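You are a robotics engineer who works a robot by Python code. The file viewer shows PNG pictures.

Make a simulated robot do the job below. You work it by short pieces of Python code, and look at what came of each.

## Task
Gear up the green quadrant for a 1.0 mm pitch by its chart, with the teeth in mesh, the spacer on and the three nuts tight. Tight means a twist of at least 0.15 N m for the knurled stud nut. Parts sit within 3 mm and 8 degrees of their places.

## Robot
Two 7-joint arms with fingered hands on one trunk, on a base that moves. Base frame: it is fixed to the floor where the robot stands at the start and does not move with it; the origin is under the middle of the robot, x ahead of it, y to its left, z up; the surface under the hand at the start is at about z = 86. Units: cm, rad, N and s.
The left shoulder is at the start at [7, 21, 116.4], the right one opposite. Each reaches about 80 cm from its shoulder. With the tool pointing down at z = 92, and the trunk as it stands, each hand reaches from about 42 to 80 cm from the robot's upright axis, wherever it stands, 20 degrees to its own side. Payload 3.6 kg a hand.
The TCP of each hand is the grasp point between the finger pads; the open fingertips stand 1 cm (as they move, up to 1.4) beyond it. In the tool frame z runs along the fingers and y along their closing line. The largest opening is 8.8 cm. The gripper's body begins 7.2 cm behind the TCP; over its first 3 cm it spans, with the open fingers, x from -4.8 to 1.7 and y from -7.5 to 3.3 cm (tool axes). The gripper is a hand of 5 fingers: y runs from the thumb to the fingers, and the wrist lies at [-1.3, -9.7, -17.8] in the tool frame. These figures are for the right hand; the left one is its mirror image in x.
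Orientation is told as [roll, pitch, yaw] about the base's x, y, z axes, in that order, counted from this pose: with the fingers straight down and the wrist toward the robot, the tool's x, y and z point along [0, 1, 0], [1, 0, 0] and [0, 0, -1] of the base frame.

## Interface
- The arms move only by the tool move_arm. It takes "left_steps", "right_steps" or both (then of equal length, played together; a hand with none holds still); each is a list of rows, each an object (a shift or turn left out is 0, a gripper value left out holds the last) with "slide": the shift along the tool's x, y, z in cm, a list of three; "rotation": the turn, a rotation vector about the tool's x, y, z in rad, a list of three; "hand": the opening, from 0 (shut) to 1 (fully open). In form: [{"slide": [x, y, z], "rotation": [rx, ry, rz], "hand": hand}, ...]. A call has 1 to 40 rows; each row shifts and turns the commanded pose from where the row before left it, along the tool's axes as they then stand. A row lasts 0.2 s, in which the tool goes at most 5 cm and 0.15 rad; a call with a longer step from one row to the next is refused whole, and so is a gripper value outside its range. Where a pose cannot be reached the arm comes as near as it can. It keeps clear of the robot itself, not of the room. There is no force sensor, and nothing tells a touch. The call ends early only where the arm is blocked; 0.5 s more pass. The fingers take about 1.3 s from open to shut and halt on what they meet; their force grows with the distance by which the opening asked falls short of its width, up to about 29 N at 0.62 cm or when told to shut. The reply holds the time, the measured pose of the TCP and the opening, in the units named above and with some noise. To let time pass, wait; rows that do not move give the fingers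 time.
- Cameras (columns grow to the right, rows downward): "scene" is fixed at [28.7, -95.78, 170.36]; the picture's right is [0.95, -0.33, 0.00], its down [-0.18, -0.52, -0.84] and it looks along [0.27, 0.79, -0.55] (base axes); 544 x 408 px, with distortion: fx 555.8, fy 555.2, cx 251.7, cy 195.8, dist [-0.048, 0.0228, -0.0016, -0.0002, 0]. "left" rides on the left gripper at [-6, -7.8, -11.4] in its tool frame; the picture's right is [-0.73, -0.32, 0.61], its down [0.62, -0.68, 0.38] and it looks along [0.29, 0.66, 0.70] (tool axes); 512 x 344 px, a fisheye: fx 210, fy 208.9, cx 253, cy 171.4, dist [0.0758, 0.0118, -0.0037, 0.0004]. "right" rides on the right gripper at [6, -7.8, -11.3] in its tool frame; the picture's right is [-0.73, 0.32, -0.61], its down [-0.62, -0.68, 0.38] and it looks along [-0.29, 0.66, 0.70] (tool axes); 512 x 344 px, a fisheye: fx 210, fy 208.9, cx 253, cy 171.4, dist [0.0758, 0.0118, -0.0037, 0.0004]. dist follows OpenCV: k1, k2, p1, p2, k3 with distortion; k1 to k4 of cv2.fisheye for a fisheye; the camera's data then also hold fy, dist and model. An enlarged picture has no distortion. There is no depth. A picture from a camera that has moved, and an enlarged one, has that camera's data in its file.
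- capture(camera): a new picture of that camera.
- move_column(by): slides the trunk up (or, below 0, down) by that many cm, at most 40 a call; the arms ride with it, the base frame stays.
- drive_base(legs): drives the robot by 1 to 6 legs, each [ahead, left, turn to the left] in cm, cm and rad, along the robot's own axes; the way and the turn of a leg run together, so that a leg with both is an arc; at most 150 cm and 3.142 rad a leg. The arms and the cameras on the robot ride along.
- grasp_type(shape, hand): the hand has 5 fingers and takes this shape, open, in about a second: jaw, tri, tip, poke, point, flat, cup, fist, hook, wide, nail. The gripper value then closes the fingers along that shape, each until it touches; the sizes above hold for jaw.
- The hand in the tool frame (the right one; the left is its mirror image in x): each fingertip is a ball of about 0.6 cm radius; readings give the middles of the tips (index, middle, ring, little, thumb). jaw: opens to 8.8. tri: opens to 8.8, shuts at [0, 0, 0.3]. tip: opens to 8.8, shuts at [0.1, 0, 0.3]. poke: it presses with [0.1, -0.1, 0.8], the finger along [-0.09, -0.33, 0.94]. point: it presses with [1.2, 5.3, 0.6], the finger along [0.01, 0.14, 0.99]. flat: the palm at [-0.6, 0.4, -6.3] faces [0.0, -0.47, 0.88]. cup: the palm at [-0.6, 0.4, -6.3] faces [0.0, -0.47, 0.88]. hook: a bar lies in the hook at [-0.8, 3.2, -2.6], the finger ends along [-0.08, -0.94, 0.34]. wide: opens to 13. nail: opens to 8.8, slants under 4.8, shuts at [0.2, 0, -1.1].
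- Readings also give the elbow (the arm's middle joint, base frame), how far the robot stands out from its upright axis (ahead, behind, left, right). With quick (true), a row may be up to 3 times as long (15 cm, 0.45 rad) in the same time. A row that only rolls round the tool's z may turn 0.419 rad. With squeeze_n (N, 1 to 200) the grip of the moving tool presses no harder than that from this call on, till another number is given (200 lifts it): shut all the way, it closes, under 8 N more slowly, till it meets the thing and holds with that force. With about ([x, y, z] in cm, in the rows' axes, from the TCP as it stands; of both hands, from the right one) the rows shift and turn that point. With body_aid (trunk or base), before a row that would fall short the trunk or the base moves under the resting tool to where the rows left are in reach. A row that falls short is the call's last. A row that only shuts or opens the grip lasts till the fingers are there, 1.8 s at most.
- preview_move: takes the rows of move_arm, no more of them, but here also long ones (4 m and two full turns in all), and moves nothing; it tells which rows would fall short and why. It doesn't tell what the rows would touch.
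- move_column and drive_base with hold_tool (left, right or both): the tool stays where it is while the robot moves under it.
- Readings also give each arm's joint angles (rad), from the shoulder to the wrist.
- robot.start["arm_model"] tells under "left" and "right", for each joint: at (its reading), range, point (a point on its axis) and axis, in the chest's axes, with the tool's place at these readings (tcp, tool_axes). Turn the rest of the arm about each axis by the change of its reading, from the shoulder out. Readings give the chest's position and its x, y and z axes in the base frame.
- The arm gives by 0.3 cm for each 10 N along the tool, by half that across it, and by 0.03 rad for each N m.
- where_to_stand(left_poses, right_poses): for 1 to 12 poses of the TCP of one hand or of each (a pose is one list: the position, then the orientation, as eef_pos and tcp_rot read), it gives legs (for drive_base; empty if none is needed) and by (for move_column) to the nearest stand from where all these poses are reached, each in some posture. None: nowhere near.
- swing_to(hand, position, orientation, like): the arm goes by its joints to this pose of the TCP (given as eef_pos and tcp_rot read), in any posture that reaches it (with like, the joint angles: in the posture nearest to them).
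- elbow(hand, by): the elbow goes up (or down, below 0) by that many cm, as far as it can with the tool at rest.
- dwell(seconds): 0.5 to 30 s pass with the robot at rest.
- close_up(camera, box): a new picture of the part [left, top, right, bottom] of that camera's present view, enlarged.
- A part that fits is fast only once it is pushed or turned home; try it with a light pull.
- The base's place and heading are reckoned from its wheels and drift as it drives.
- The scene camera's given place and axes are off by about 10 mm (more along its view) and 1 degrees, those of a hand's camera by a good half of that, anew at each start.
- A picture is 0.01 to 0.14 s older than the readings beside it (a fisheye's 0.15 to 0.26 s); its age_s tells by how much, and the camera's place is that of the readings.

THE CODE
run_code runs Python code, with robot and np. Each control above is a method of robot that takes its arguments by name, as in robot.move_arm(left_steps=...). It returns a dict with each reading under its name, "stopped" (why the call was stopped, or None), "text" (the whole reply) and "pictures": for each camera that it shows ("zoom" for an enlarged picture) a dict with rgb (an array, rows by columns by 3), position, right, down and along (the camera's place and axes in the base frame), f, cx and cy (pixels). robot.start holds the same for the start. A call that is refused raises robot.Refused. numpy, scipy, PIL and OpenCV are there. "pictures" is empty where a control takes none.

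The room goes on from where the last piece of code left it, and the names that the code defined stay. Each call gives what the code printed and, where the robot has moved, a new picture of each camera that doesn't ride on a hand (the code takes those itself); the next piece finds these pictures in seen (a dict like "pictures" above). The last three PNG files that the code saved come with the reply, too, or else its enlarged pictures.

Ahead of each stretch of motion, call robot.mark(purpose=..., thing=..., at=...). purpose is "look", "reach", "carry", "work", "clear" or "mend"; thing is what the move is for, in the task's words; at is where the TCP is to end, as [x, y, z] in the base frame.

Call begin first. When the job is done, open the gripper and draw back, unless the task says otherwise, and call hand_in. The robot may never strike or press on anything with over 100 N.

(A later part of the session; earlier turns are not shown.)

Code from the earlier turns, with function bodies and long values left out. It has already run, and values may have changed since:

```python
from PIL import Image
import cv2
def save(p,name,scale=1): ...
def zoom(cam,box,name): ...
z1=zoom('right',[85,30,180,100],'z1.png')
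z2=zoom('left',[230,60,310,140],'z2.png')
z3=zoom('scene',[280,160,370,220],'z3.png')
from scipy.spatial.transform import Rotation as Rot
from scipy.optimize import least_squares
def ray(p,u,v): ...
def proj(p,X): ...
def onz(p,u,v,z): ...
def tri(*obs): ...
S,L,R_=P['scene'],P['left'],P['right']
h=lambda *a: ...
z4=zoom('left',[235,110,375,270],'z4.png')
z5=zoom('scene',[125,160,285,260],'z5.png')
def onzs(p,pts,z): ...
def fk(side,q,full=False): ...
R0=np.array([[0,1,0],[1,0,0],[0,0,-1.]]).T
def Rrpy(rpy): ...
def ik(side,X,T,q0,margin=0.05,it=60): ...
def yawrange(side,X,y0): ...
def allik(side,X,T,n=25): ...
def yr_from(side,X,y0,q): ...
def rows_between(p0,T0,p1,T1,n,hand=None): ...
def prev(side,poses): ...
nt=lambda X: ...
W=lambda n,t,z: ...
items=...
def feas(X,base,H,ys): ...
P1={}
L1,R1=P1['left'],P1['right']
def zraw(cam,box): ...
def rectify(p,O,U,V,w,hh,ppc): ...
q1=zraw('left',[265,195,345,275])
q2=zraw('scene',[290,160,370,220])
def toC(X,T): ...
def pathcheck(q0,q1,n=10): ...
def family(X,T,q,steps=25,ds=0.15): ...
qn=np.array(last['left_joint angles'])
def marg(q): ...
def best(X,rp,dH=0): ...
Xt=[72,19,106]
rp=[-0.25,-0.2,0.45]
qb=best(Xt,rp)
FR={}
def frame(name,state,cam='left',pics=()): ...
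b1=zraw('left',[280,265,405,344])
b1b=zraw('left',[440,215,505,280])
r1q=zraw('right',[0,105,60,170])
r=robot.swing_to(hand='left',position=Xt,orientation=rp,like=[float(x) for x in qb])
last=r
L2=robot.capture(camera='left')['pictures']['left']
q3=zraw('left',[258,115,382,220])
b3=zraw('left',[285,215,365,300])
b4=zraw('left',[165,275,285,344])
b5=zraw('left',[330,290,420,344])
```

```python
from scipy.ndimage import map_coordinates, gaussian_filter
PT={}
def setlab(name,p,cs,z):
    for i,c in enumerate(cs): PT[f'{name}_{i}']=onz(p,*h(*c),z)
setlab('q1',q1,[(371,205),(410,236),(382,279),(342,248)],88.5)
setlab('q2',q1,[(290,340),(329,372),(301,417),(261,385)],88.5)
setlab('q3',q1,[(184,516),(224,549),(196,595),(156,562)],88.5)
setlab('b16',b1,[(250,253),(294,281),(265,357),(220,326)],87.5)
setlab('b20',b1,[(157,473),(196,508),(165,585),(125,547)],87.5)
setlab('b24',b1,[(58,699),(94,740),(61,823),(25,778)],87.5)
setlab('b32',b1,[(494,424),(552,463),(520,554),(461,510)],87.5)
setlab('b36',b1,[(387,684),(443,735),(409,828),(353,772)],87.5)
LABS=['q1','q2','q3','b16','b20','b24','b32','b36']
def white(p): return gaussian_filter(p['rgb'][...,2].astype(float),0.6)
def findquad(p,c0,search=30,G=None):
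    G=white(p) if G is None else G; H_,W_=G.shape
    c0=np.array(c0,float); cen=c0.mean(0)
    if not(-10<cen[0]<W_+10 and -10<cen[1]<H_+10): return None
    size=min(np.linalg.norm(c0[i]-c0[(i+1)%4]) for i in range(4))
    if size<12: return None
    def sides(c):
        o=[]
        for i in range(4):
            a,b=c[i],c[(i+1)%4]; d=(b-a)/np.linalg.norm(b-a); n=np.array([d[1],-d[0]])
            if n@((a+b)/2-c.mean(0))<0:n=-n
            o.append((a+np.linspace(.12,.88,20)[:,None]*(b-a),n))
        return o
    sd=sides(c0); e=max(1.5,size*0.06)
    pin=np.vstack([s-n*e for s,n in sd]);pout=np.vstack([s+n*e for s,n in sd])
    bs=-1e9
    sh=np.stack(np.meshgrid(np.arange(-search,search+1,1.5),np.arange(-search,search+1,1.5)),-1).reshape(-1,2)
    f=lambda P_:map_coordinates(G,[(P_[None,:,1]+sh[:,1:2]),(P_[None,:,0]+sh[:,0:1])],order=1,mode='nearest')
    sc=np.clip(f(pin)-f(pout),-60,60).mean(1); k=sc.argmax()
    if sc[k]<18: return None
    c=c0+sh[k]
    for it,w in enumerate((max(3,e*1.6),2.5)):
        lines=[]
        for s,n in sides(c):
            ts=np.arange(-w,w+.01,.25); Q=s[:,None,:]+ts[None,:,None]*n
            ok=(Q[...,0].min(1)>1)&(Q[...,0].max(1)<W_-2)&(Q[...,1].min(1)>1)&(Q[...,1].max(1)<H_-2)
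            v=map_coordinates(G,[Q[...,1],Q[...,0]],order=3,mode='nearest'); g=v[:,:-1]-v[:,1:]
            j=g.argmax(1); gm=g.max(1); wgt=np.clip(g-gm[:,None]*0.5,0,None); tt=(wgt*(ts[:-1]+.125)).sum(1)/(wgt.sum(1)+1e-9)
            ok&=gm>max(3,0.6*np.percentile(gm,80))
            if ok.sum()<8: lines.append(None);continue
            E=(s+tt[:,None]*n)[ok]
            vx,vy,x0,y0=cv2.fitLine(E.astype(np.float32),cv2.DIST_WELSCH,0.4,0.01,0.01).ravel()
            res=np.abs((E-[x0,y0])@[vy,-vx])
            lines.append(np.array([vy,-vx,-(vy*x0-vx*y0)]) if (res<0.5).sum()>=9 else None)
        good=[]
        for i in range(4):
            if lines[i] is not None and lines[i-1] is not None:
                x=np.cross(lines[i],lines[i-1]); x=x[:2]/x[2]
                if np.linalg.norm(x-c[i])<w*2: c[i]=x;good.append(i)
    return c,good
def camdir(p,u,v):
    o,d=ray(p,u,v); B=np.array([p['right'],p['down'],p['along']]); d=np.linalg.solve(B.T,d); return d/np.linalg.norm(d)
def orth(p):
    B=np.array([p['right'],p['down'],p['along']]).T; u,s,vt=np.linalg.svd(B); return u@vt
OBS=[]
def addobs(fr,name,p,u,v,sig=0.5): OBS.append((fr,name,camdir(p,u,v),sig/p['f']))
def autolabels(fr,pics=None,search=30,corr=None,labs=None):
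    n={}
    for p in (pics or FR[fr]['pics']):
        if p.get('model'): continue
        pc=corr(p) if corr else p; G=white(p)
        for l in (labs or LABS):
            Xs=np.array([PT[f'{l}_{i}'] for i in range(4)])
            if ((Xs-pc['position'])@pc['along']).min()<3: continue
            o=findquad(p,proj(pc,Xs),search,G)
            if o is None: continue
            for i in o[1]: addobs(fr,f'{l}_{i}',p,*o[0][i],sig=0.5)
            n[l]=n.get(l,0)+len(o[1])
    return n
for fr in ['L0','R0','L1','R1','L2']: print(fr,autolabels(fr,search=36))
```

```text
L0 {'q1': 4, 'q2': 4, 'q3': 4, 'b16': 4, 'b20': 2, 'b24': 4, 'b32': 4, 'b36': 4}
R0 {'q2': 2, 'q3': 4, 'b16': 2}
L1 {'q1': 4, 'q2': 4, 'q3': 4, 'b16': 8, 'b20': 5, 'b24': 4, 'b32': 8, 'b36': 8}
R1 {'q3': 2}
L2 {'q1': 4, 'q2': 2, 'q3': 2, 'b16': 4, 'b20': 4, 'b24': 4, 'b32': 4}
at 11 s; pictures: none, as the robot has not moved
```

```python
from scipy.sparse import lil_matrix
sb=zraw('scene',[195,185,285,253])
frame('S',None,'scene',[q2,z3,z5,sb])
MAN=[]
def man(fr,name,p,u,v,sc=2,sig=1.0):
    MAN.append((fr,name,camdir(p,(u+.5)/sc-.5,(v+.5)/sc-.5),sig/p['f']))
for n,c in [('s1',(476,325)),('s2',(349,452)),('s3',(234,649))]: man('L1',n,q1,*c)
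for n,c in [('s1',(642,272)),('s2',(433,356)),('s3',(211,490))]: man('L2',n,q3,*c)
for n,c in [('s1',(588,397)),('s2',(445,285)),('s3',(217,177)),('q3_3',(347,251)),('q3_0',(406,279)),('q3_1',(360,306)),('q3_2',(303,277)),('q1_3',(748,443)),('q1_0',(809,473)),('q1_1',(762,502)),('q1_2',(701,470))]: man('S',n,q2,*c)
for n,c in [('p16',(425,181)),('p20',(317,135)),('p24',(217,92)),('p32',(325,255)),('p36',(215,203)),('p40',(113,156))]: man('S',n,z5,*c,sc=1,sig=1.2)
for n,c in [('p16',(190,74)),('p20',(139,185)),('p24',(87,301)),('p32',(324,88)),('p36',(268,222)),('p40',(207,364))]: man('L0',n,z4,*c,sc=1)
for n,c in [('p16',(316,362)),('p20',(221,614)),('p24',(121,880)),('p32',(652,612)),('p36',(546,929))]: man('L1',n,b1,*c)
man('L2','p16',b3,435,646)
for k,v in dict(s1=(92.4,12.5,93.6),s2=(91.7,17.2,93.6),s3=(89.4,22.5,93.6)).items(): PT[k]=np.array(v)
for k in (16,20,24,32,36,40): PT[f'p{k}']=np.array(items[f'g{k}'],float)+[0,0,1]
CAL=dict(left=np.zeros(6),right=np.zeros(6),scene=np.zeros(6),stand=np.zeros(3)); FN={}
EXTRA=[]  # (function(PT)->residual, sigma)
def campose(fr,cal=None,fn=None,p=None):
    cal=cal or CAL; f=FR[fr]; p=p or f['pics'][0]; C=np.array(p['position'],float); B=f.setdefault('B',orth(p)); m=cal[f['cam']]
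    C=C+B@m[:3]; B=B@Rot.from_rotvec(m[3:]).as_matrix()
    if f['cam']!='scene':
        e=(fn if fn is not None else FN).get(fr,np.zeros(6)); X=np.array(f['state'][f['cam']+'_eef_pos']); dR=Rot.from_rotvec(e[3:]).as_matrix()
        C=X+e[:3]+dR@(C-X); B=dR@B
        if fr.endswith('0') and len(fr)==2:
            s=cal['stand']; dR=Rot.from_rotvec([0,0,s[2]]).as_matrix(); C=dR@C+[s[0],s[1],0]; B=dR@B
    return C,B
def fix(fr,p):
    C,B=campose(fr); o=dict(p); o.update(position=C,right=B[:,0],down=B[:,1],along=B[:,2]); return o
SP,SR=0.06,0.0012
def BA(verbose=True):
    global CAL,FN
    obs=OBS+MAN; names=sorted({o[1] for o in obs}); frs=sorted({o[0] for o in obs}); hf=[f for f in frs if f!='S']
    ni={n:i for i,n in enumerate(names)}
    x0=np.r_[CAL['left'],CAL['right'],CAL['scene'],CAL['stand'],np.concatenate([FN.get(f,np.zeros(6)) for f in hf]),np.concatenate([PT[n] for n in names])]
    grp={f:[o for o in obs if o[0]==f] for f in frs}
    grp={f:(np.array([ni[o[1]] for o in g]),np.array([o[2] for o in g]),np.array([o[3] for o in g])) for f,g in grp.items()}
    E1={f:np.cross(g[1],[0.3,1,0.1]) for f,g in grp.items()};E1={f:e/np.linalg.norm(e,axis=1)[:,None] for f,e in E1.items()};E2={f:np.cross(grp[f][1],E1[f]) for f in frs}
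    def unpack(x):
        cal=dict(left=x[:6],right=x[6:12],scene=x[12:18],stand=x[18:21]); fn={f:x[21+6*i:27+6*i] for i,f in enumerate(hf)}
        return cal,fn,x[21+6*len(hf):].reshape(-1,3)
    def res(x,split=False):
        cal,fn,Pn=unpack(x); r=[];d={}
        for f in frs:
            C,B=campose(f,cal,fn); idx,dirs,sg=grp[f]; v=(Pn[idx]-C)@B; v/=np.linalg.norm(v,axis=1)[:,None]
            e=np.stack([(v*E1[f]).sum(1),(v*E2[f]).sum(1)],1)/sg[:,None]; d[f]=e
            nn=np.linalg.norm(e,axis=1,keepdims=True); r.append((e/np.sqrt(np.sqrt(1+(nn/2.5)**2))).ravel())
        if split:return d
        r+=[cal['left']/[.4,.4,.4,.007,.007,.007],cal['right']/[.4,.4,.4,.007,.007,.007],cal['scene']/[1,1,2,.02,.02,.02],cal['stand']/[1.5,1.5,.015]]
        r+=[fn[f]/([SP]*3+[SR]*3) for f in hf]
        for pre in 'qb':
            z=np.array([Pn[ni[n]][2] for n in names if n[0]==pre and '_' in n]); r.append((z-z.mean())/0.01)
        z=np.array([Pn[ni[n]][2] for n in names if n[0]=='p']); r.append((z-z.mean())/0.02)
        z=np.array([Pn[ni[n]][2] for n in ('s1','s2','s3')]); r.append((z-z.mean())/0.01)
        r.append((Pn-P0).ravel()/20)
        pd={n:Pn[i] for n,i in ni.items()}
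        for fnc in EXTRA: r.append(np.atleast_1d(fnc(pd,cal,fn)))
        return np.concatenate(r)
    P0=unpack(x0)[2].copy()
    s=least_squares(res,x0,x_scale='jac',max_nfev=30)
    CAL,FN,Pn=unpack(s.x)
    for n,i in ni.items(): PT[n]=Pn[i].copy()
    cov=np.linalg.inv(s.jac.T@s.jac); sd=np.sqrt(np.diag(cov))
    if verbose:
        d=res(s.x,True)
        for f in frs: print(f,len(d[f]),'rms %.2f max %.1f'%(np.sqrt((d[f]**2).mean()),np.abs(d[f]).max()),FN.get(f,np.zeros(6))[:3].round(2),(FN.get(f,np.zeros(6))[3:]*1000).round(1))
        for k in CAL: print(k,CAL[k].round(4))
        print('sd left',sd[:6].round(4))
        for n in names:
            if '_' not in n or n in('q1_0','b16_0'): print(n,PT[n],sd[21+6*len(hf)+3*ni[n]:][:3].round(2))
        print('d12',np.linalg.norm(PT['s1']-PT['s2']),'d23',np.linalg.norm(PT['s3']-PT['s2']))
BA(False)
OBS.clear()
for fr in ['L0','R0','L1','R1','L2','S']: print(fr,autolabels(fr,search=9,corr=lambda p:fix(fr,p)))
BA()
```

```text
L0 {'q1': 4, 'q2': 4, 'q3': 4, 'b16': 4, 'b20': 2, 'b24': 2, 'b32': 4, 'b36': 4}
R0 {'q1': 2, 'q2': 1, 'q3': 4, 'b16': 2, 'b32': 0}
L1 {'q1': 4, 'q2': 4, 'q3': 4, 'b16': 8, 'b20': 5, 'b24': 4, 'b32': 8, 'b36': 8}
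R1 {'q3': 2}
L2 {'q1': 4, 'q2': 2, 'q3': 2, 'b16': 4, 'b20': 4, 'b24': 4, 'b32': 4}
S {'q1': 8, 'q2': 4, 'q3': 8, 'b16': 4, 'b20': 1, 'b24': 1, 'b32': 4, 'b36': 1}
L0 34 rms 0.19 max 0.6 [-0.   -0.01 -0.01] [ 0.1 -0.   0.1]
L1 53 rms 0.20 max 0.7 [-0.02  0.01  0.  ] [ 0.3 -0.3  0.6]
L2 28 rms 0.20 max 0.7 [ 0.02  0.01 -0.  ] [-0.1  0.2 -0.7]
R0 9 rms 0.81 max 2.8 [0.   0.01 0.02] [ 0.3 -0.2 -0.1]
R1 2 rms 0.47 max 0.8 [-0.01 -0.01 -0.01] [-0.5  0.2  0.2]
S 48 rms 0.32 max 1.3 [0. 0. 0.] [0. 0. 0.]
left [ 0.275  0.141  0.42  -0.008 -0.004  0.006]
right [ 0.186  0.233 -0.38  -0.003  0.004 -0.008]
scene [ 1.568  0.25  -1.895  0.007  0.02  -0.007]
stand [ 0.433 -0.559  0.002]
sd left [0.217 0.2   0.284 0.003 0.002 0.003]
b16_0 [77.109 19.11  87.08 ] [0.21 0.26 0.28]
p16 [72.234 18.002 88.948] [0.21 0.26 0.28]
p20 [66.128 27.188 88.947] [0.23 0.28 0.28]
p24 [60.001 36.279 88.948] [0.25 0.31 0.28]
p32 [61.859 11.053 88.947] [0.22 0.25 0.28]
p36 [55.738 20.161 88.948] [0.23 0.27 0.28]
p40 [49.667 29.284 88.947] [0.25 0.3  0.28]
q1_0 [100.585  14.878  87.86 ] [0.21 0.27 0.28]
s1 [93.897 12.583 92.396] [0.21 0.26 0.27]
s2 [93.037 17.278 92.396] [0.21 0.27 0.27]
s3 [90.435 22.638 92.396] [0.21 0.28 0.27]
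d12 4.772662098995544 d23 5.95876269643571
at 11 s; pictures: 054_zoom.png
```

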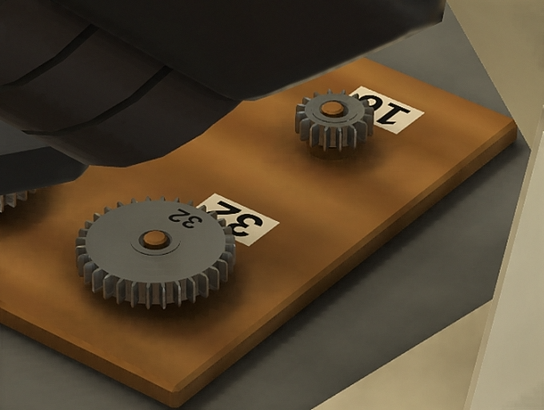

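```python
from scipy.spatial.transform import Slerp
CMD=dict(p=np.array(Xt,float),T=Rrpy(rp),hand=1.0)
def rpy(T): return Rot.from_matrix(T@R0.T).as_euler('xyz')
def plan(wps,v=3.0,w=0.13,smooth=2.0,ease=True,start=None,nmin=2):
    """wps: list of (pos, rpy|yaw|None, hand|None)"""
    s0=start or CMD
    Ps=[s0['p'].copy()];Ts=[s0['T']];Hs=[s0['hand']]
    for wp in wps:
        X,o,hd=(list(wp)+[None,None])[:3]
        Ps.append(np.array(X,float) if X is not None else Ps[-1])
        Ts.append(Ts[-1] if o is None else (Rrpy([0,0,o]) if np.isscalar(o) else (o if np.ndim(o)==2 else Rrpy(o))))
        Hs.append(Hs[-1] if hd is None else hd)
    Ps=np.array(Ps); Rs=Rot.from_matrix(np.array(Ts))
    d=[max(np.linalg.norm(Ps[i+1]-Ps[i])/v,(Rs[i].inv()*Rs[i+1]).magnitude()/w,abs(Hs[i+1]-Hs[i])/0.16,1e-3) for i in range(len(wps))]
    s=np.r_[0,np.cumsum(d)]; tot=s[-1]
    n=max(nmin,int(np.ceil(tot+(1.5 if ease else 0))))
    if ease and n>2:
        wv=np.minimum(1,np.minimum(np.arange(n)+0.8,(n-1-np.arange(n))+0.55)/1.6)
        while (wv/wv.sum()*tot).max()>1.08: n+=1; wv=np.minimum(1,np.minimum(np.arange(n)+0.8,(n-1-np.arange(n))+0.55)/1.6)
    else: wv=np.ones(n)
    u=np.cumsum(wv)/wv.sum()*tot; u[-1]=tot; sl=Slerp(s,Rs); out=[]
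    for x in u:
        hw=min(smooth/v,x,tot-x); xs=np.clip(x+np.linspace(-hw,hw,7),0,tot)
        p=np.array([np.interp(xs,s,Ps[:,k]).mean() for k in range(3)])
        out.append((p,sl([min(x,tot)]).as_matrix()[0],float(np.interp(x,s,Hs))))
    return out
def torows(poses,start=None):
    s0=start or CMD; p,T=s0['p'],s0['T']; rows=[]
    for p1,T1,hd in poses:
        rows.append({'slide':[float(x) for x in T.T@(p1-p)],'rotation':[float(x) for x in Rot.from_matrix(T.T@T1).as_rotvec()],'hand':float(np.clip(hd,0,1))}); p,T=p1,T1
    return rows
def brief(r):
    print('t',r['clock'],'stop',r['stopped'],'pos',r['left_eef_pos'],'err',(np.array(r['left_eef_pos'])-CMD['p']).round(2),'rot',r['left_tcp_rot'],'w',r['left_gripper_width'],'\n q',r['left_joint angles'],'elb',r['left_elbow'],'chest',r['chest position'],'\n tips',[r['left_fingertips'][i] for i in (0,1,4)])
def pv(poses):
    t=robot.preview_move(left_steps=torows(poses))['text'].split('\n')[0]; return t
def run(poses,check=True,quiet=False,**kw):
    global last
    if check:
        t=pv(poses)
        if 'every row is in reach' not in t: print('NOT RUN:',t); return None
    r=robot.move_arm(left_steps=torows(poses),**kw); last=r
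    CMD.update(p=poses[-1][0].copy(),T=poses[-1][1],hand=poses[-1][2])
    if not quiet or r['stopped']: brief(r)
    if r['stopped']: print(r['text'])
    return r
def go(wps,v=3.0,w=0.13,smooth=2.0,ease=True,**kw): return run(plan(wps,v,w,smooth,ease),**kw)
g=PT['p16']
r=go([([g[0],g[1],92.5],-0.35,0.62)])
L3=robot.capture(camera='left')['pictures']['left']; save(L3,'left.png',2)
```

```text
t 13.0 stop None pos [72.31, 18.0, 92.42] err [ 0.08 -0.   -0.08] rot [-0.003, -0.002, -0.349] w 5.37 
 q [-0.454, 1.295, -0.321, 1.874, 0.759, -0.309, 0.325] elb [42.07, 30.29, 128.53] chest [36.97, -19.58, 138.04] 
 tips [[-0.73, 3.25, 0.28], [0.74, 3.37, 0.33], [0.0, -3.34, 0.27]]
at 13 s; pictures: scene, left.png
```

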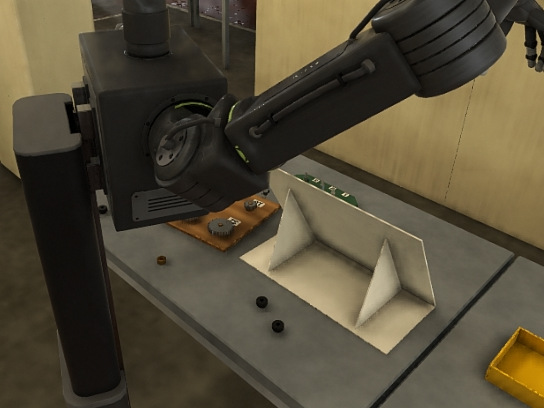

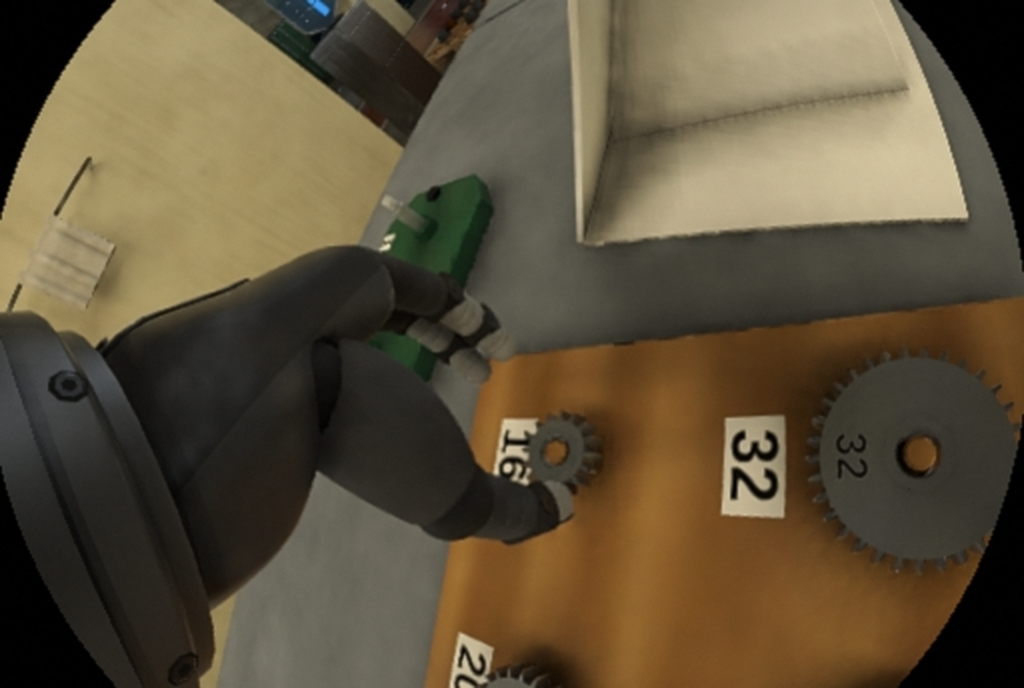

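```python
def around(cam,fr,X,half):
    p=fix(fr,FR[fr]['full']); u,v=proj(p,X); Wd,Hd=(544,408) if cam=='scene' else (512,344)
    u=np.clip(u,half,Wd-half);v=np.clip(v,half,Hd-half)
    return zraw(cam,[u-half,v-half,u+half,v+half])
def newframe(name):
    f=robot.capture(camera='left')['pictures']['left']; FR[name]=dict(state=last,cam='left',pics=[f],full=f); return f
def snap(fr,X,half=42,keep=True):
    p=around('left',fr,X,half)
    if keep: FR[fr]['pics'].append(p)
    return p
def labc(l): return np.mean([PT[f'{l}_{i}'] for i in range(4)],0)
def toolpose(fr):
    s=FR[fr]['state']; e=FN.get(fr,np.zeros(6))
    return np.array(s['left_eef_pos'])+e[:3],Rot.from_rotvec(e[3:]).as_matrix()@Rrpy(s['left_tcp_rot'])
def circ(c,r,n=60,T=None):
    a=np.linspace(0,2*np.pi,n); o=np.stack([np.cos(a),np.sin(a),0*a],1)*r
    return np.array(c)+(o if T is None else o@T.T)
def draw(fr,p,name,curves=(),pts=(),sc=2,tips=False,gain=1.0,crop=None):
    pc=fix(fr,p); im=cv2.resize(np.clip(p['rgb']*float(gain),0,255).astype(np.uint8),None,fx=sc,fy=sc,interpolation=cv2.INTER_CUBIC); S_=lambda X:(np.atleast_2d(proj(pc,X))+.5)*sc-.5
    curves=list(curves);pts=list(pts)
    if tips:
        X,T=toolpose(fr)
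        for i in (0,1,4):
            c=X+T@np.array(FR[fr]['state']['left_fingertips'][i]); d=c-pc['position'];d/=np.linalg.norm(d); a=np.cross(d,[0,0,1]);a/=np.linalg.norm(a)
            curves.append(circ(c,0.6,T=np.array([a,np.cross(d,a),d]).T)); pts.append(c)
    for c in curves:
        for q in S_(c): cv2.circle(im,(int(q[0]*16),int(q[1]*16)),14,(0,255,0),-1,cv2.LINE_AA,4)
    for X in pts:
        q=S_(X)[0]; cv2.drawMarker(im,(int(round(q[0])),int(round(q[1]))),(255,0,0),cv2.MARKER_CROSS,12,1)
    if crop: im=im[crop[1]:crop[3],crop[0]:crop[2]]
    if name: Image.fromarray(im).save(name)
    return im
newframe('L3')
a1=snap('L3',PT['p16']+[0,0,1.5],62); a2=snap('L3',labc('b32'),45); a3=snap('L3',labc('b20'),40); a4=snap('L3',PT['s1']-[0,0,2],40); a5=snap('L3',PT['p32'],50)
print(autolabels('L3',search=20,corr=lambda p:fix('L3',p),labs=['b16','b32','b20']))
BA()
draw('L3',a1,'a.png',[circ(PT['p16']-[0,0,.05],1.8)],[PT['p16']],tips=True)
draw('L3',a4,'b.png',[],[PT['s1']],sc=1)
```

```text
{'b16': 1, 'b32': 8, 'b20': 1}
L0 34 rms 0.20 max 0.6 [-0.02 -0.01  0.01] [-0.1 -0.3 -0. ]
L1 53 rms 0.22 max 0.7 [-0.05  0.04  0.03] [1.  0.3 0.6]
L2 28 rms 0.21 max 0.6 [ 0.05  0.03 -0.06] [-0.1  0.  -1. ]
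L3 10 rms 0.22 max 0.5 [ 0.02 -0.06  0.01] [-0.3  0.   0.3]
R0 9 rms 0.81 max 2.8 [0.02 0.01 0.01] [ 0.2 -0.2 -0.3]
R1 2 rms 0.47 max 0.8 [-0.02 -0.01 -0.01] [-0.4  0.3  0.4]
S 48 rms 0.33 max 1.2 [0. 0. 0.] [0. 0. 0.]
left [-0.066  0.051  0.775 -0.009 -0.004  0.007]
right [ 0.215 -0.118 -0.126 -0.002  0.002 -0.008]
scene [ 1.658  0.151 -1.881  0.007  0.02  -0.007]
stand [ 0.174 -0.381  0.002]
sd left [0.12  0.166 0.247 0.002 0.002 0.003]
b16_0 [77.393 19.621 86.889] [0.13 0.13 0.26]
p16 [72.503 18.509 88.766] [0.13 0.13 0.27]
p20 [66.375 27.739 88.765] [0.15 0.16 0.27]
p24 [60.226 36.878 88.765] [0.17 0.17 0.27]
p32 [62.085 11.53  88.764] [0.14 0.15 0.27]
p36 [55.941 20.681 88.766] [0.15 0.16 0.27]
p40 [49.848 29.851 88.764] [0.16 0.19 0.27]
q1_0 [100.955  15.367  87.661] [0.14 0.15 0.26]
s1 [94.245 13.06  92.218] [0.14 0.14 0.26]
s2 [93.384 17.773 92.219] [0.14 0.14 0.26]
s3 [90.776 23.158 92.218] [0.14 0.14 0.26]
d12 4.791558525024251 d23 5.983144553822079
at 13 s; pictures: a.png, b.png
```

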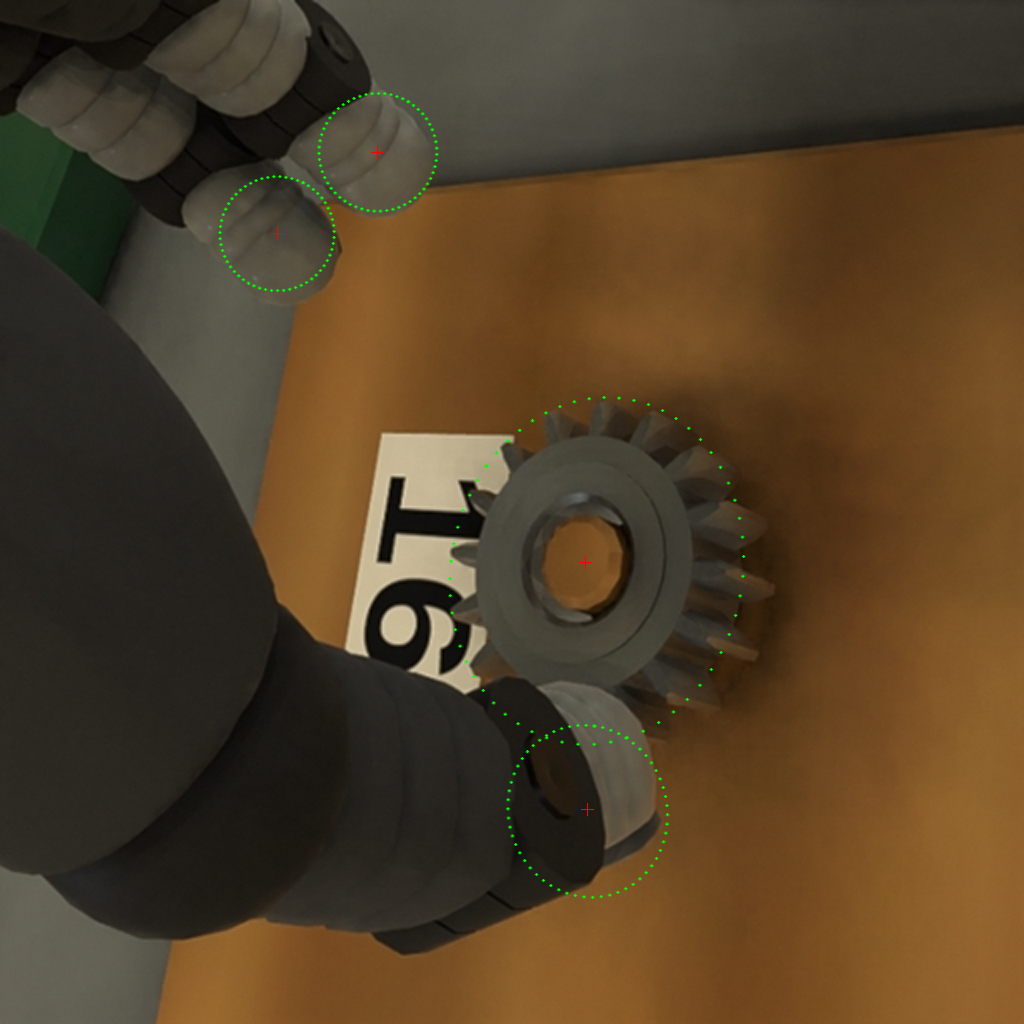

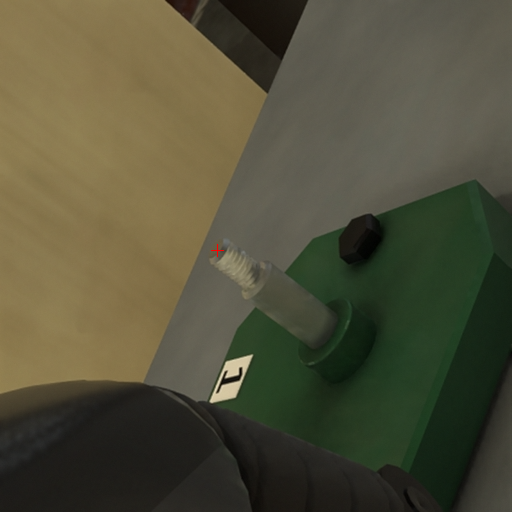

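```python
man('L3','p16',a1,583,562); man('L3','s1',a4,219,251,sc=1,sig=1.5)
g=PT['p16']
r=go([([g[0]-0.05,g[1],88.55],-0.35,0.58)],v=2)
newframe('L4'); a1=snap('L4',PT['p16'],62); a2=snap('L4',labc('b32'),50); a3=snap('L4',labc('b20'),40)
print(autolabels('L4',search=20,corr=lambda p:fix('L4',p),labs=['b16','b32','b20']))
BA()
draw('L4',a1,'a.png',[circ(PT['p16']-[0,0,.05],1.8)],[PT['p16']],tips=True)
X,T=toolpose('L4');print(T.T@(PT['p16']-X))
```

```text
t 14.4 stop None pos [72.63, 18.48, 88.65] err [ 0.18 -0.03  0.1 ] rot [-0.003, -0.002, -0.349] w 5.17 
 q [-0.29, 1.21, -0.496, 1.73, 0.84, -0.262, 0.18] elb [42.6, 29.25, 125.56] chest [37.0, -19.58, 138.04] 
 tips [[-0.71, 3.25, 0.31], [0.65, 3.05, 0.28], [0.03, -3.2, 0.26]]
{'b16': 0, 'b32': 4, 'b20': 1}
L0 34 rms 0.20 max 0.6 [-0.02 -0.01  0.  ] [-0.1 -0.  -0. ]
L1 53 rms 0.22 max 0.7 [-0.05  0.03  0.03] [0.9 0.3 0.7]
L2 28 rms 0.22 max 0.6 [ 0.04  0.03 -0.06] [ 0.   0.2 -0.9]
L3 12 rms 0.24 max 0.6 [ 0.01 -0.09  0.01] [-0.3 -0.3  0.6]
L4 5 rms 0.20 max 0.3 [0.   0.04 0.01] [-0.3  0.1 -0.4]
R0 9 rms 0.81 max 2.8 [0.02 0.01 0.01] [ 0.2 -0.2 -0.3]
R1 2 rms 0.47 max 0.8 [-0.01 -0.01 -0.01] [-0.4  0.3  0.4]
S 48 rms 0.33 max 1.2 [0. 0. 0.] [0. 0. 0.]
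left [-0.055  0.077  0.743 -0.009 -0.004  0.007]
right [ 0.202 -0.101 -0.148 -0.002  0.002 -0.008]
scene [ 1.675  0.168 -1.924  0.007  0.02  -0.007]
stand [ 0.178 -0.416  0.002]
sd left [0.113 0.162 0.242 0.002 0.002 0.003]
b16_0 [77.357 19.606 86.889] [0.12 0.12 0.26]
p16 [72.472 18.496 88.774] [0.12 0.12 0.26]
p20 [66.331 27.714 88.772] [0.14 0.15 0.26]
p24 [60.178 36.849 88.772] [0.16 0.16 0.26]
p32 [62.048 11.505 88.771] [0.13 0.15 0.26]
p36 [55.901 20.653 88.772] [0.14 0.16 0.26]
p40 [49.803 29.819 88.771] [0.15 0.18 0.26]
q1_0 [100.925  15.362  87.657] [0.13 0.14 0.26]
s1 [94.213 13.051 92.207] [0.13 0.13 0.26]
s2 [93.356 17.771 92.208] [0.13 0.13 0.26]
s3 [90.745 23.156 92.208] [0.13 0.13 0.26]
d12 4.796655369151322 d23 5.984650444648242
[-0.075 -0.143 -0.114]
at 14 s; pictures: scene, a.png
```

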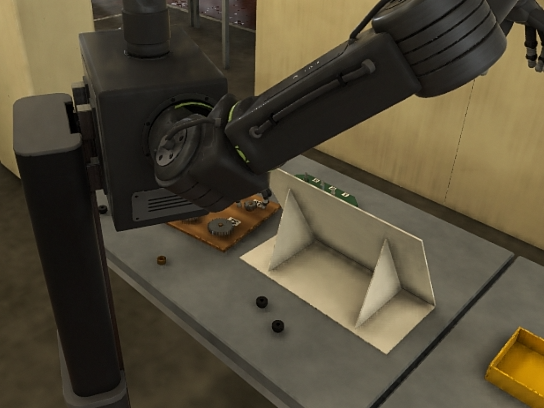

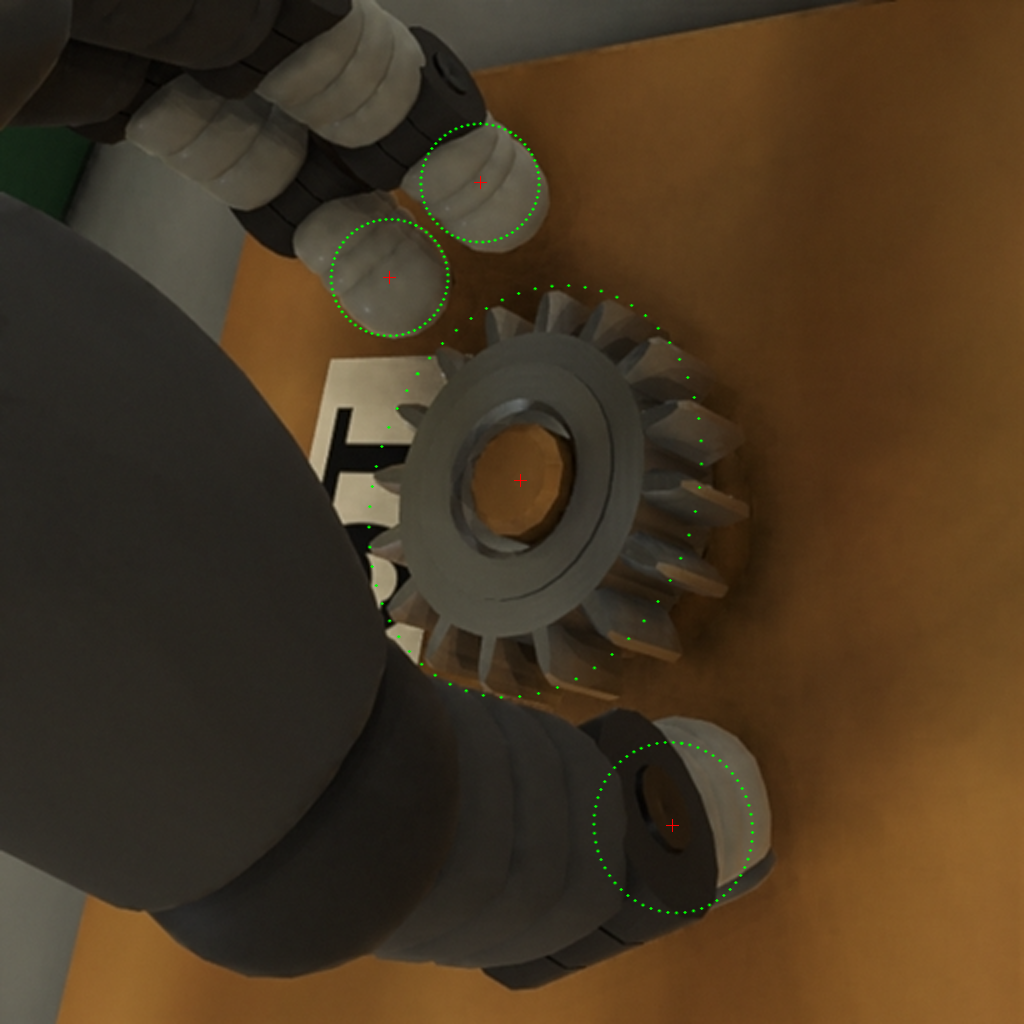

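```python
FR['S']['full']=P1['scene']
def tipcurves(fr,campos):
    X,T=toolpose(fr);o=[]
    for i in (0,1,4):
        c=X+T@np.array(FR[fr]['state']['left_fingertips'][i]); d=c-campos;d/=np.linalg.norm(d); a=np.cross(d,[0,0,1]);a/=np.linalg.norm(a)
        o.append(circ(c,0.6,30,T=np.array([a,np.cross(d,a),d]).T))
    return o
def sview(X,name,fr=None,curves=(),pts=(),half=34,gain=1.2):
    p=around('scene','S',X,half)
    cv=list(curves)+(tipcurves(fr,P1['scene']['position']) if fr else [])
    draw('S',p,name,cv,pts,gain=gain); return p
s=sview(PT['p16'],'a.png','L4',[circ(PT['p16'],1.8)],[PT['p16']])
```

```text
at 14 s; pictures: a.png
```

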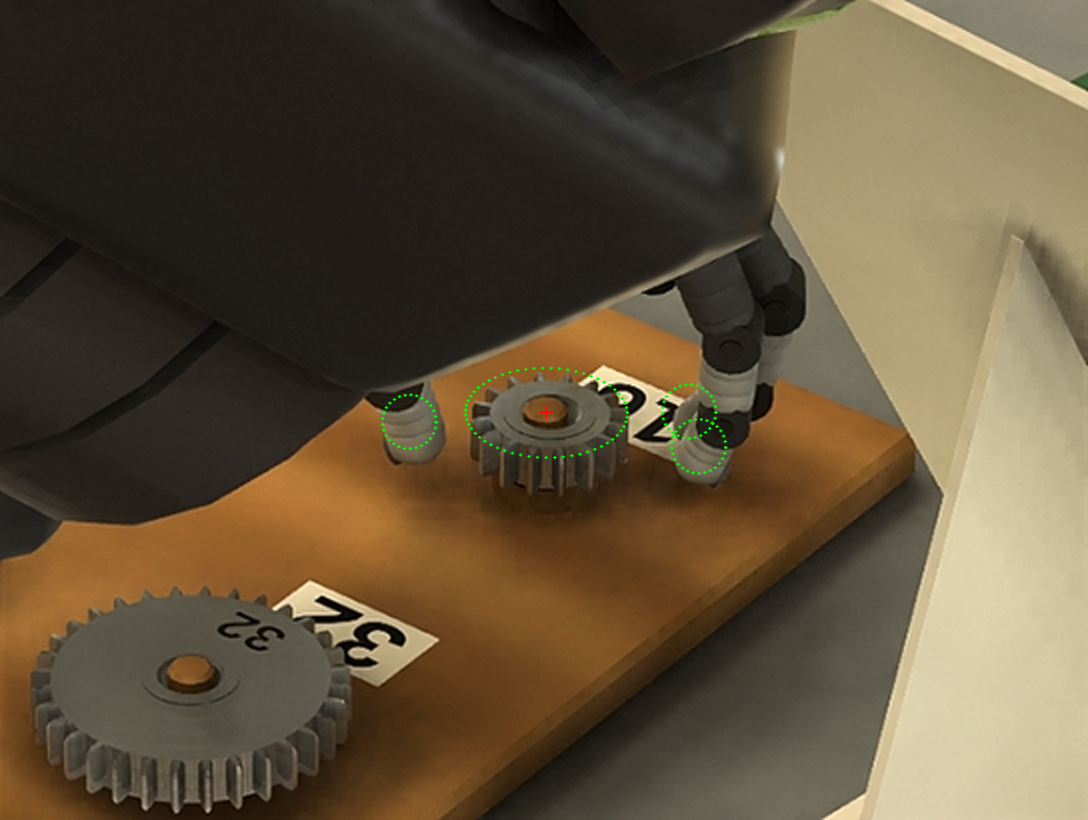

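```python
def grip(hand,squeeze=None,**kw):
    k={} if squeeze is None else dict(squeeze_n=squeeze)
    return run([(CMD['p'].copy(),CMD['T'],hand)],check=False,**k,**kw)
r=grip(0.0,15)
newframe('L5'); a1=snap('L5',PT['p16'],62); a2=snap('L5',labc('b32'),50); a3=snap('L5',labc('b20'),40)
print(autolabels('L5',search=20,corr=lambda p:fix('L5',p),labs=['b32','b20']))
BA(False)
draw('L5',a1,'a.png',[circ(PT['p16']-[0,0,.05],1.8)],[PT['p16']],tips=True)
s=sview(PT['p16'],'b.png','L5',[circ(PT['p16'],1.8)],[PT['p16']])
```

```text
t 16.0 stop None pos [72.43, 18.55, 88.6] err [-0.02  0.04  0.05] rot [-0.003, -0.001, -0.348] w 2.73 
 q [-0.295, 1.21, -0.494, 1.731, 0.838, -0.26, 0.182] elb [42.36, 29.44, 125.77] chest [36.96, -19.57, 138.04] 
 tips [[-0.79, 1.73, 0.35], [0.81, 1.72, 0.24], [-0.08, -2.11, 0.23]]
{'b32': 4, 'b20': 1}
at 16 s; pictures: scene, a.png, b.png
```

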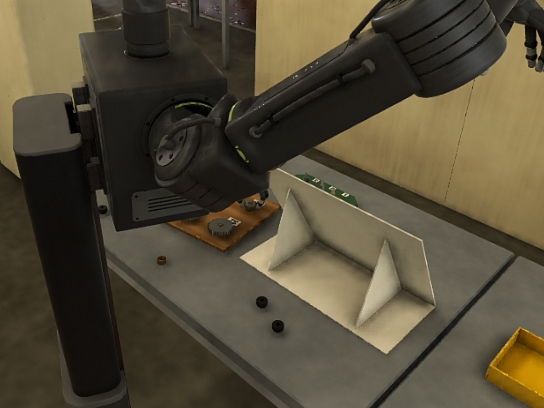

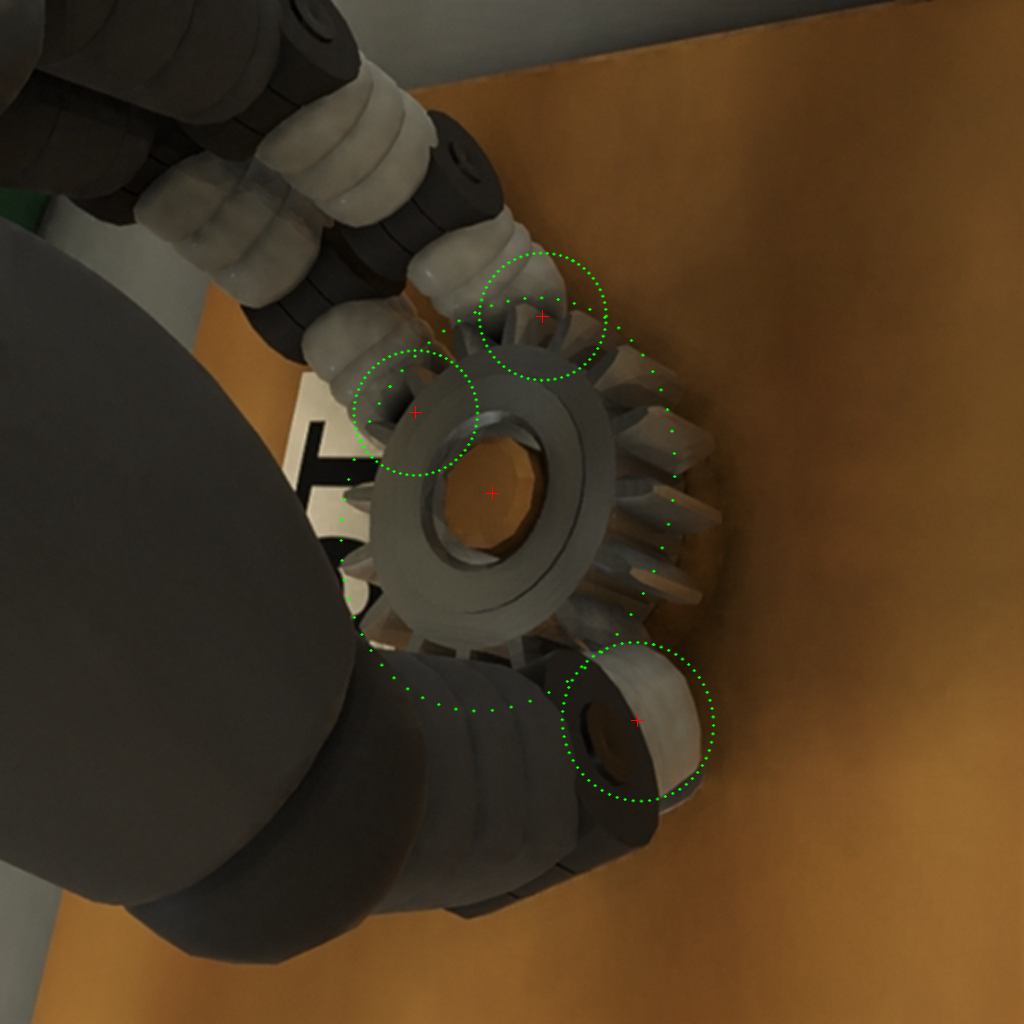

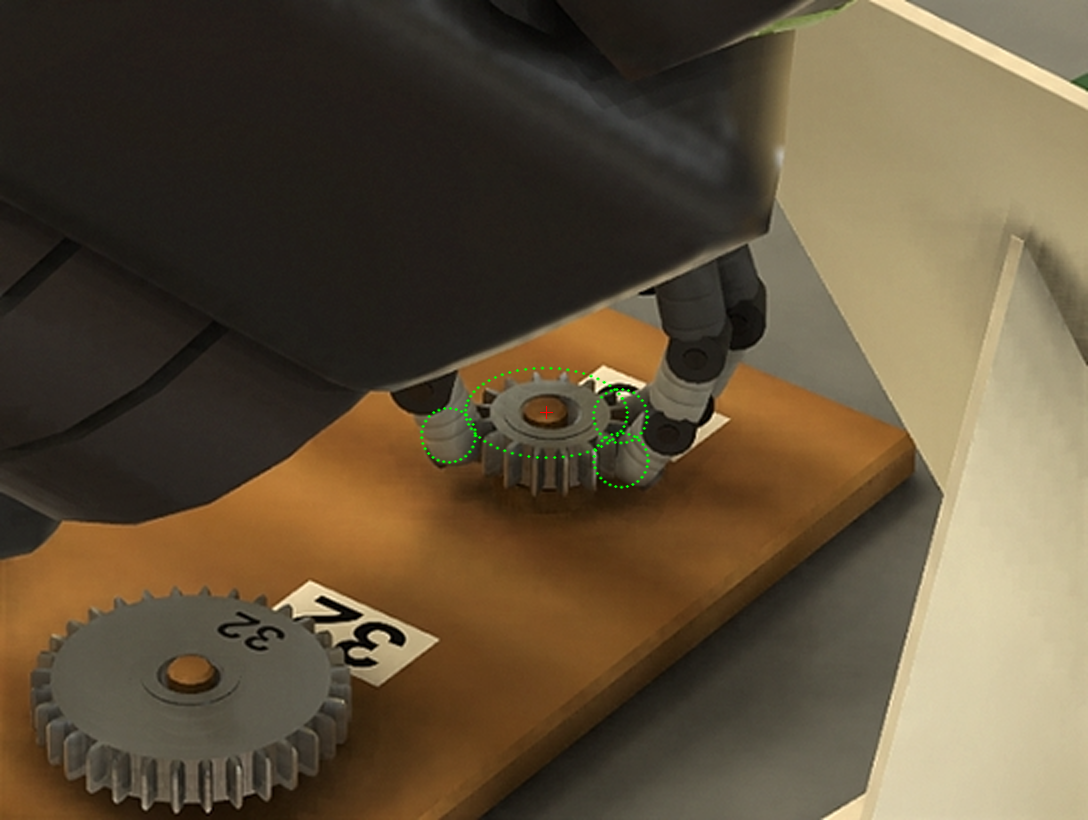

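```python
robot.mark(purpose="carry",thing="16-tooth gear (A) to stud 1",at=[94.2,13.05,89.6])
p0=CMD['p'].copy(); s=PT['s1']
ps=plan([(p0+[0,0,2.4],None)],v=1.0,ease=False)
st2=dict(p=ps[-1][0],T=ps[-1][1],hand=0.0)
ps+=plan([(p0+[2,0,6.5],-0.3),([s[0]-4,s[1]+0.5,96.5],0.15),([s[0],s[1],95.2],0.2)],start=st2)
r=run(ps)
f=newframe('L6'); save(f,'left.png',2)
X,T=toolpose('L6')
a1=snap('L6',X+[0,0,-2],62)
draw('L6',a1,'a.png',[circ(PT['s1'],0.4)],[PT['s1']])
s6=sview(PT['s1']+[0,0,1.5],'b.png','L6',[],[PT['s1']])
```

```text
t 19.9 stop None pos [94.15, 13.21, 95.15] err [-0.09  0.13 -0.05] rot [0.004, 0.005, 0.202] w 2.5 
 q [0.384, 0.625, -0.452, 1.431, 0.375, -1.002, 0.571] elb [55.59, 18.19, 115.18] chest [37.16, -19.71, 138.11] 
 tips [[-0.79, 1.73, 0.35], [0.69, 1.69, 0.31], [0.02, -2.1, 0.13]]
at 20 s; pictures: scene, left.png, a.png, b.png
```

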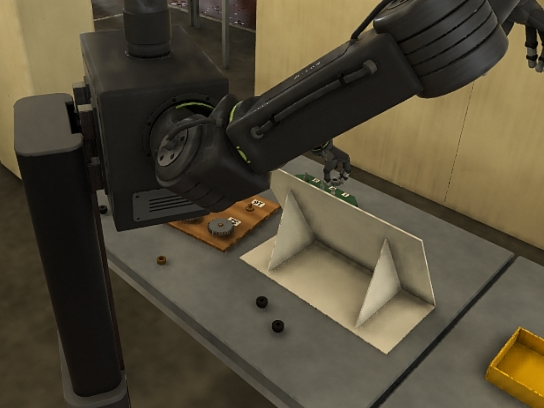

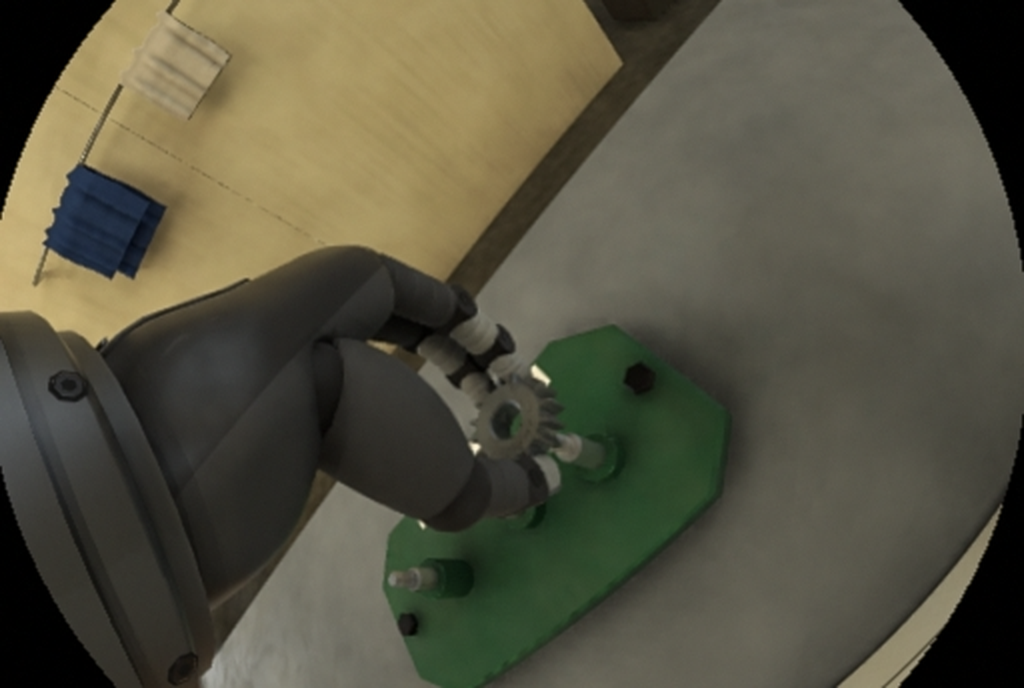

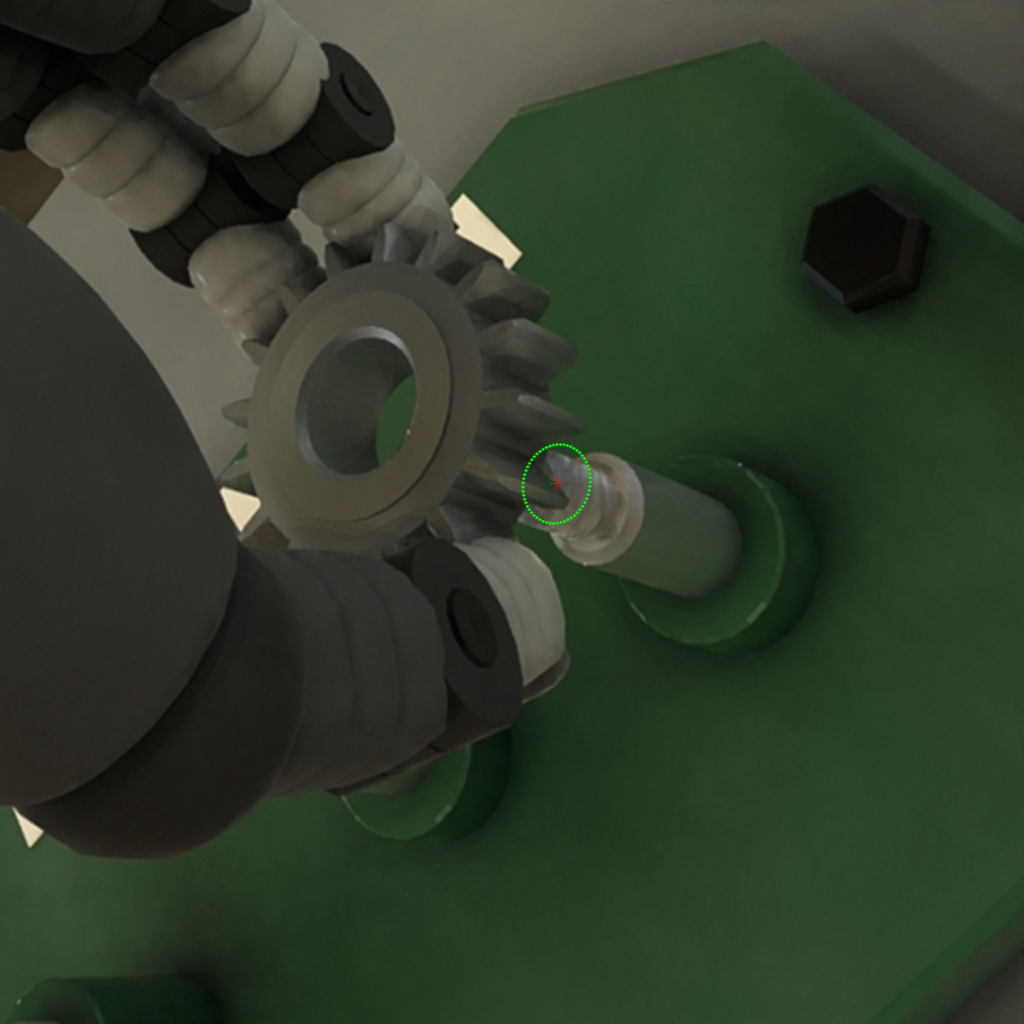

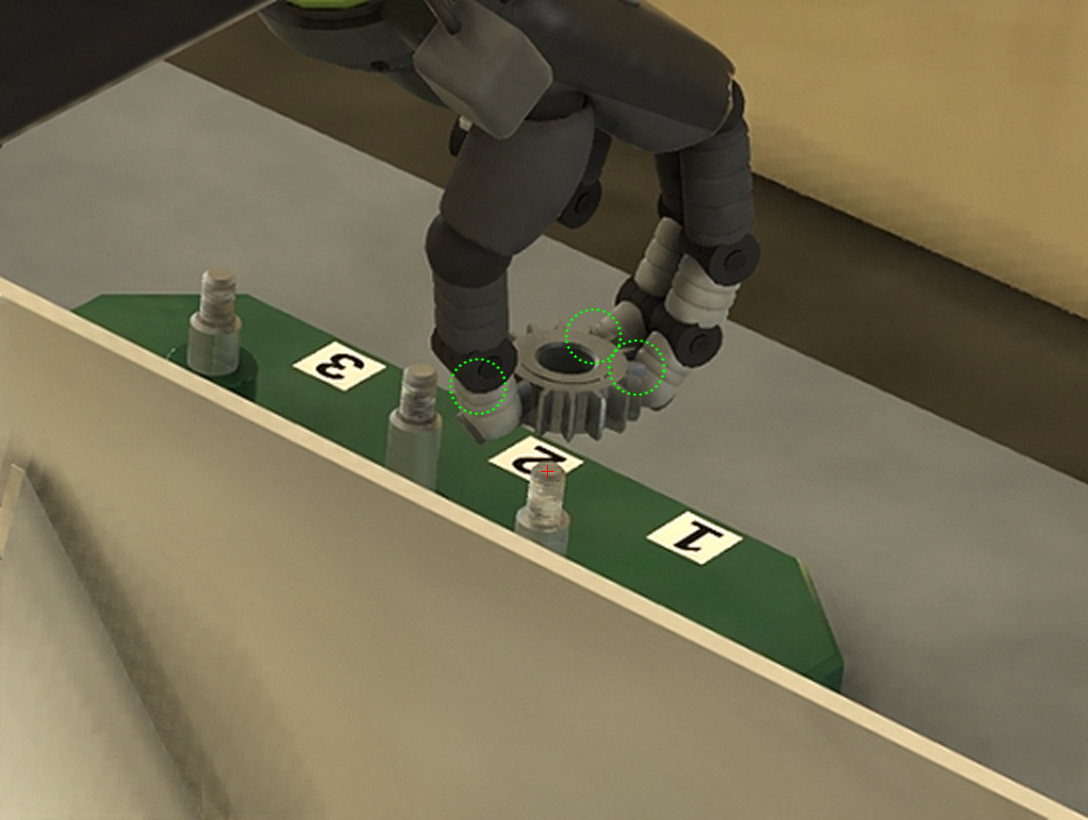

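```python
def topview(fr,p,c,half=2.2,ppc=110,gain=1.3,rings=()):
    im=rectify(fix(fr,p),np.array(c)+[half,half,0],np.array([0,-1.,0]),np.array([-1.,0,0]),2*half,2*half,ppc)
    im=np.clip(im*float(gain),0,255).astype(np.uint8).copy(); m=int(half*ppc)
    for r_ in rings:
        for a in np.linspace(0,2*np.pi,48): cv2.circle(im,(int((half+r_*np.cos(a))*ppc*16),int((half+r_*np.sin(a))*ppc*16)),14,(0,255,0),-1,cv2.LINE_AA,4)
    cv2.drawMarker(im,(m,m),(255,0,0),cv2.MARKER_CROSS,10,1); return im
g=PT['p16']
ims=[topview('L2',b3,g,rings=[1.35,0.7]),topview('L4',FR['L4']['pics'][1],g,rings=[1.35,0.7])]
Image.fromarray(np.hstack(ims)).save('a.png')
s=PT['s1']; zq=PT['q1_0'][2]
def studcurves(k):
    s=PT[k]; zb=zq+(0.8 if k!='s3' else 2.0)
    return [circ(s,0.33,24),circ([s[0],s[1],s[2]-1.35],0.6,30),circ([s[0],s[1],zb],0.6,30),circ([s[0],s[1],zb],1.1,40),circ([s[0],s[1],zq],1.1,40)]
draw('L2',q3,'b.png',studcurves('s1')+studcurves('s2')+studcurves('s3'),sc=3,crop=(250,330,1150,1000))
draw('L6',a1,'c.png',studcurves('s1')+studcurves('s2'),tips=True,gain=1.3)
print(zq,s)
```

```text
87.68474806960457 [94.236 13.082 92.228]
at 20 s; pictures: a.png, b.png, c.png
```

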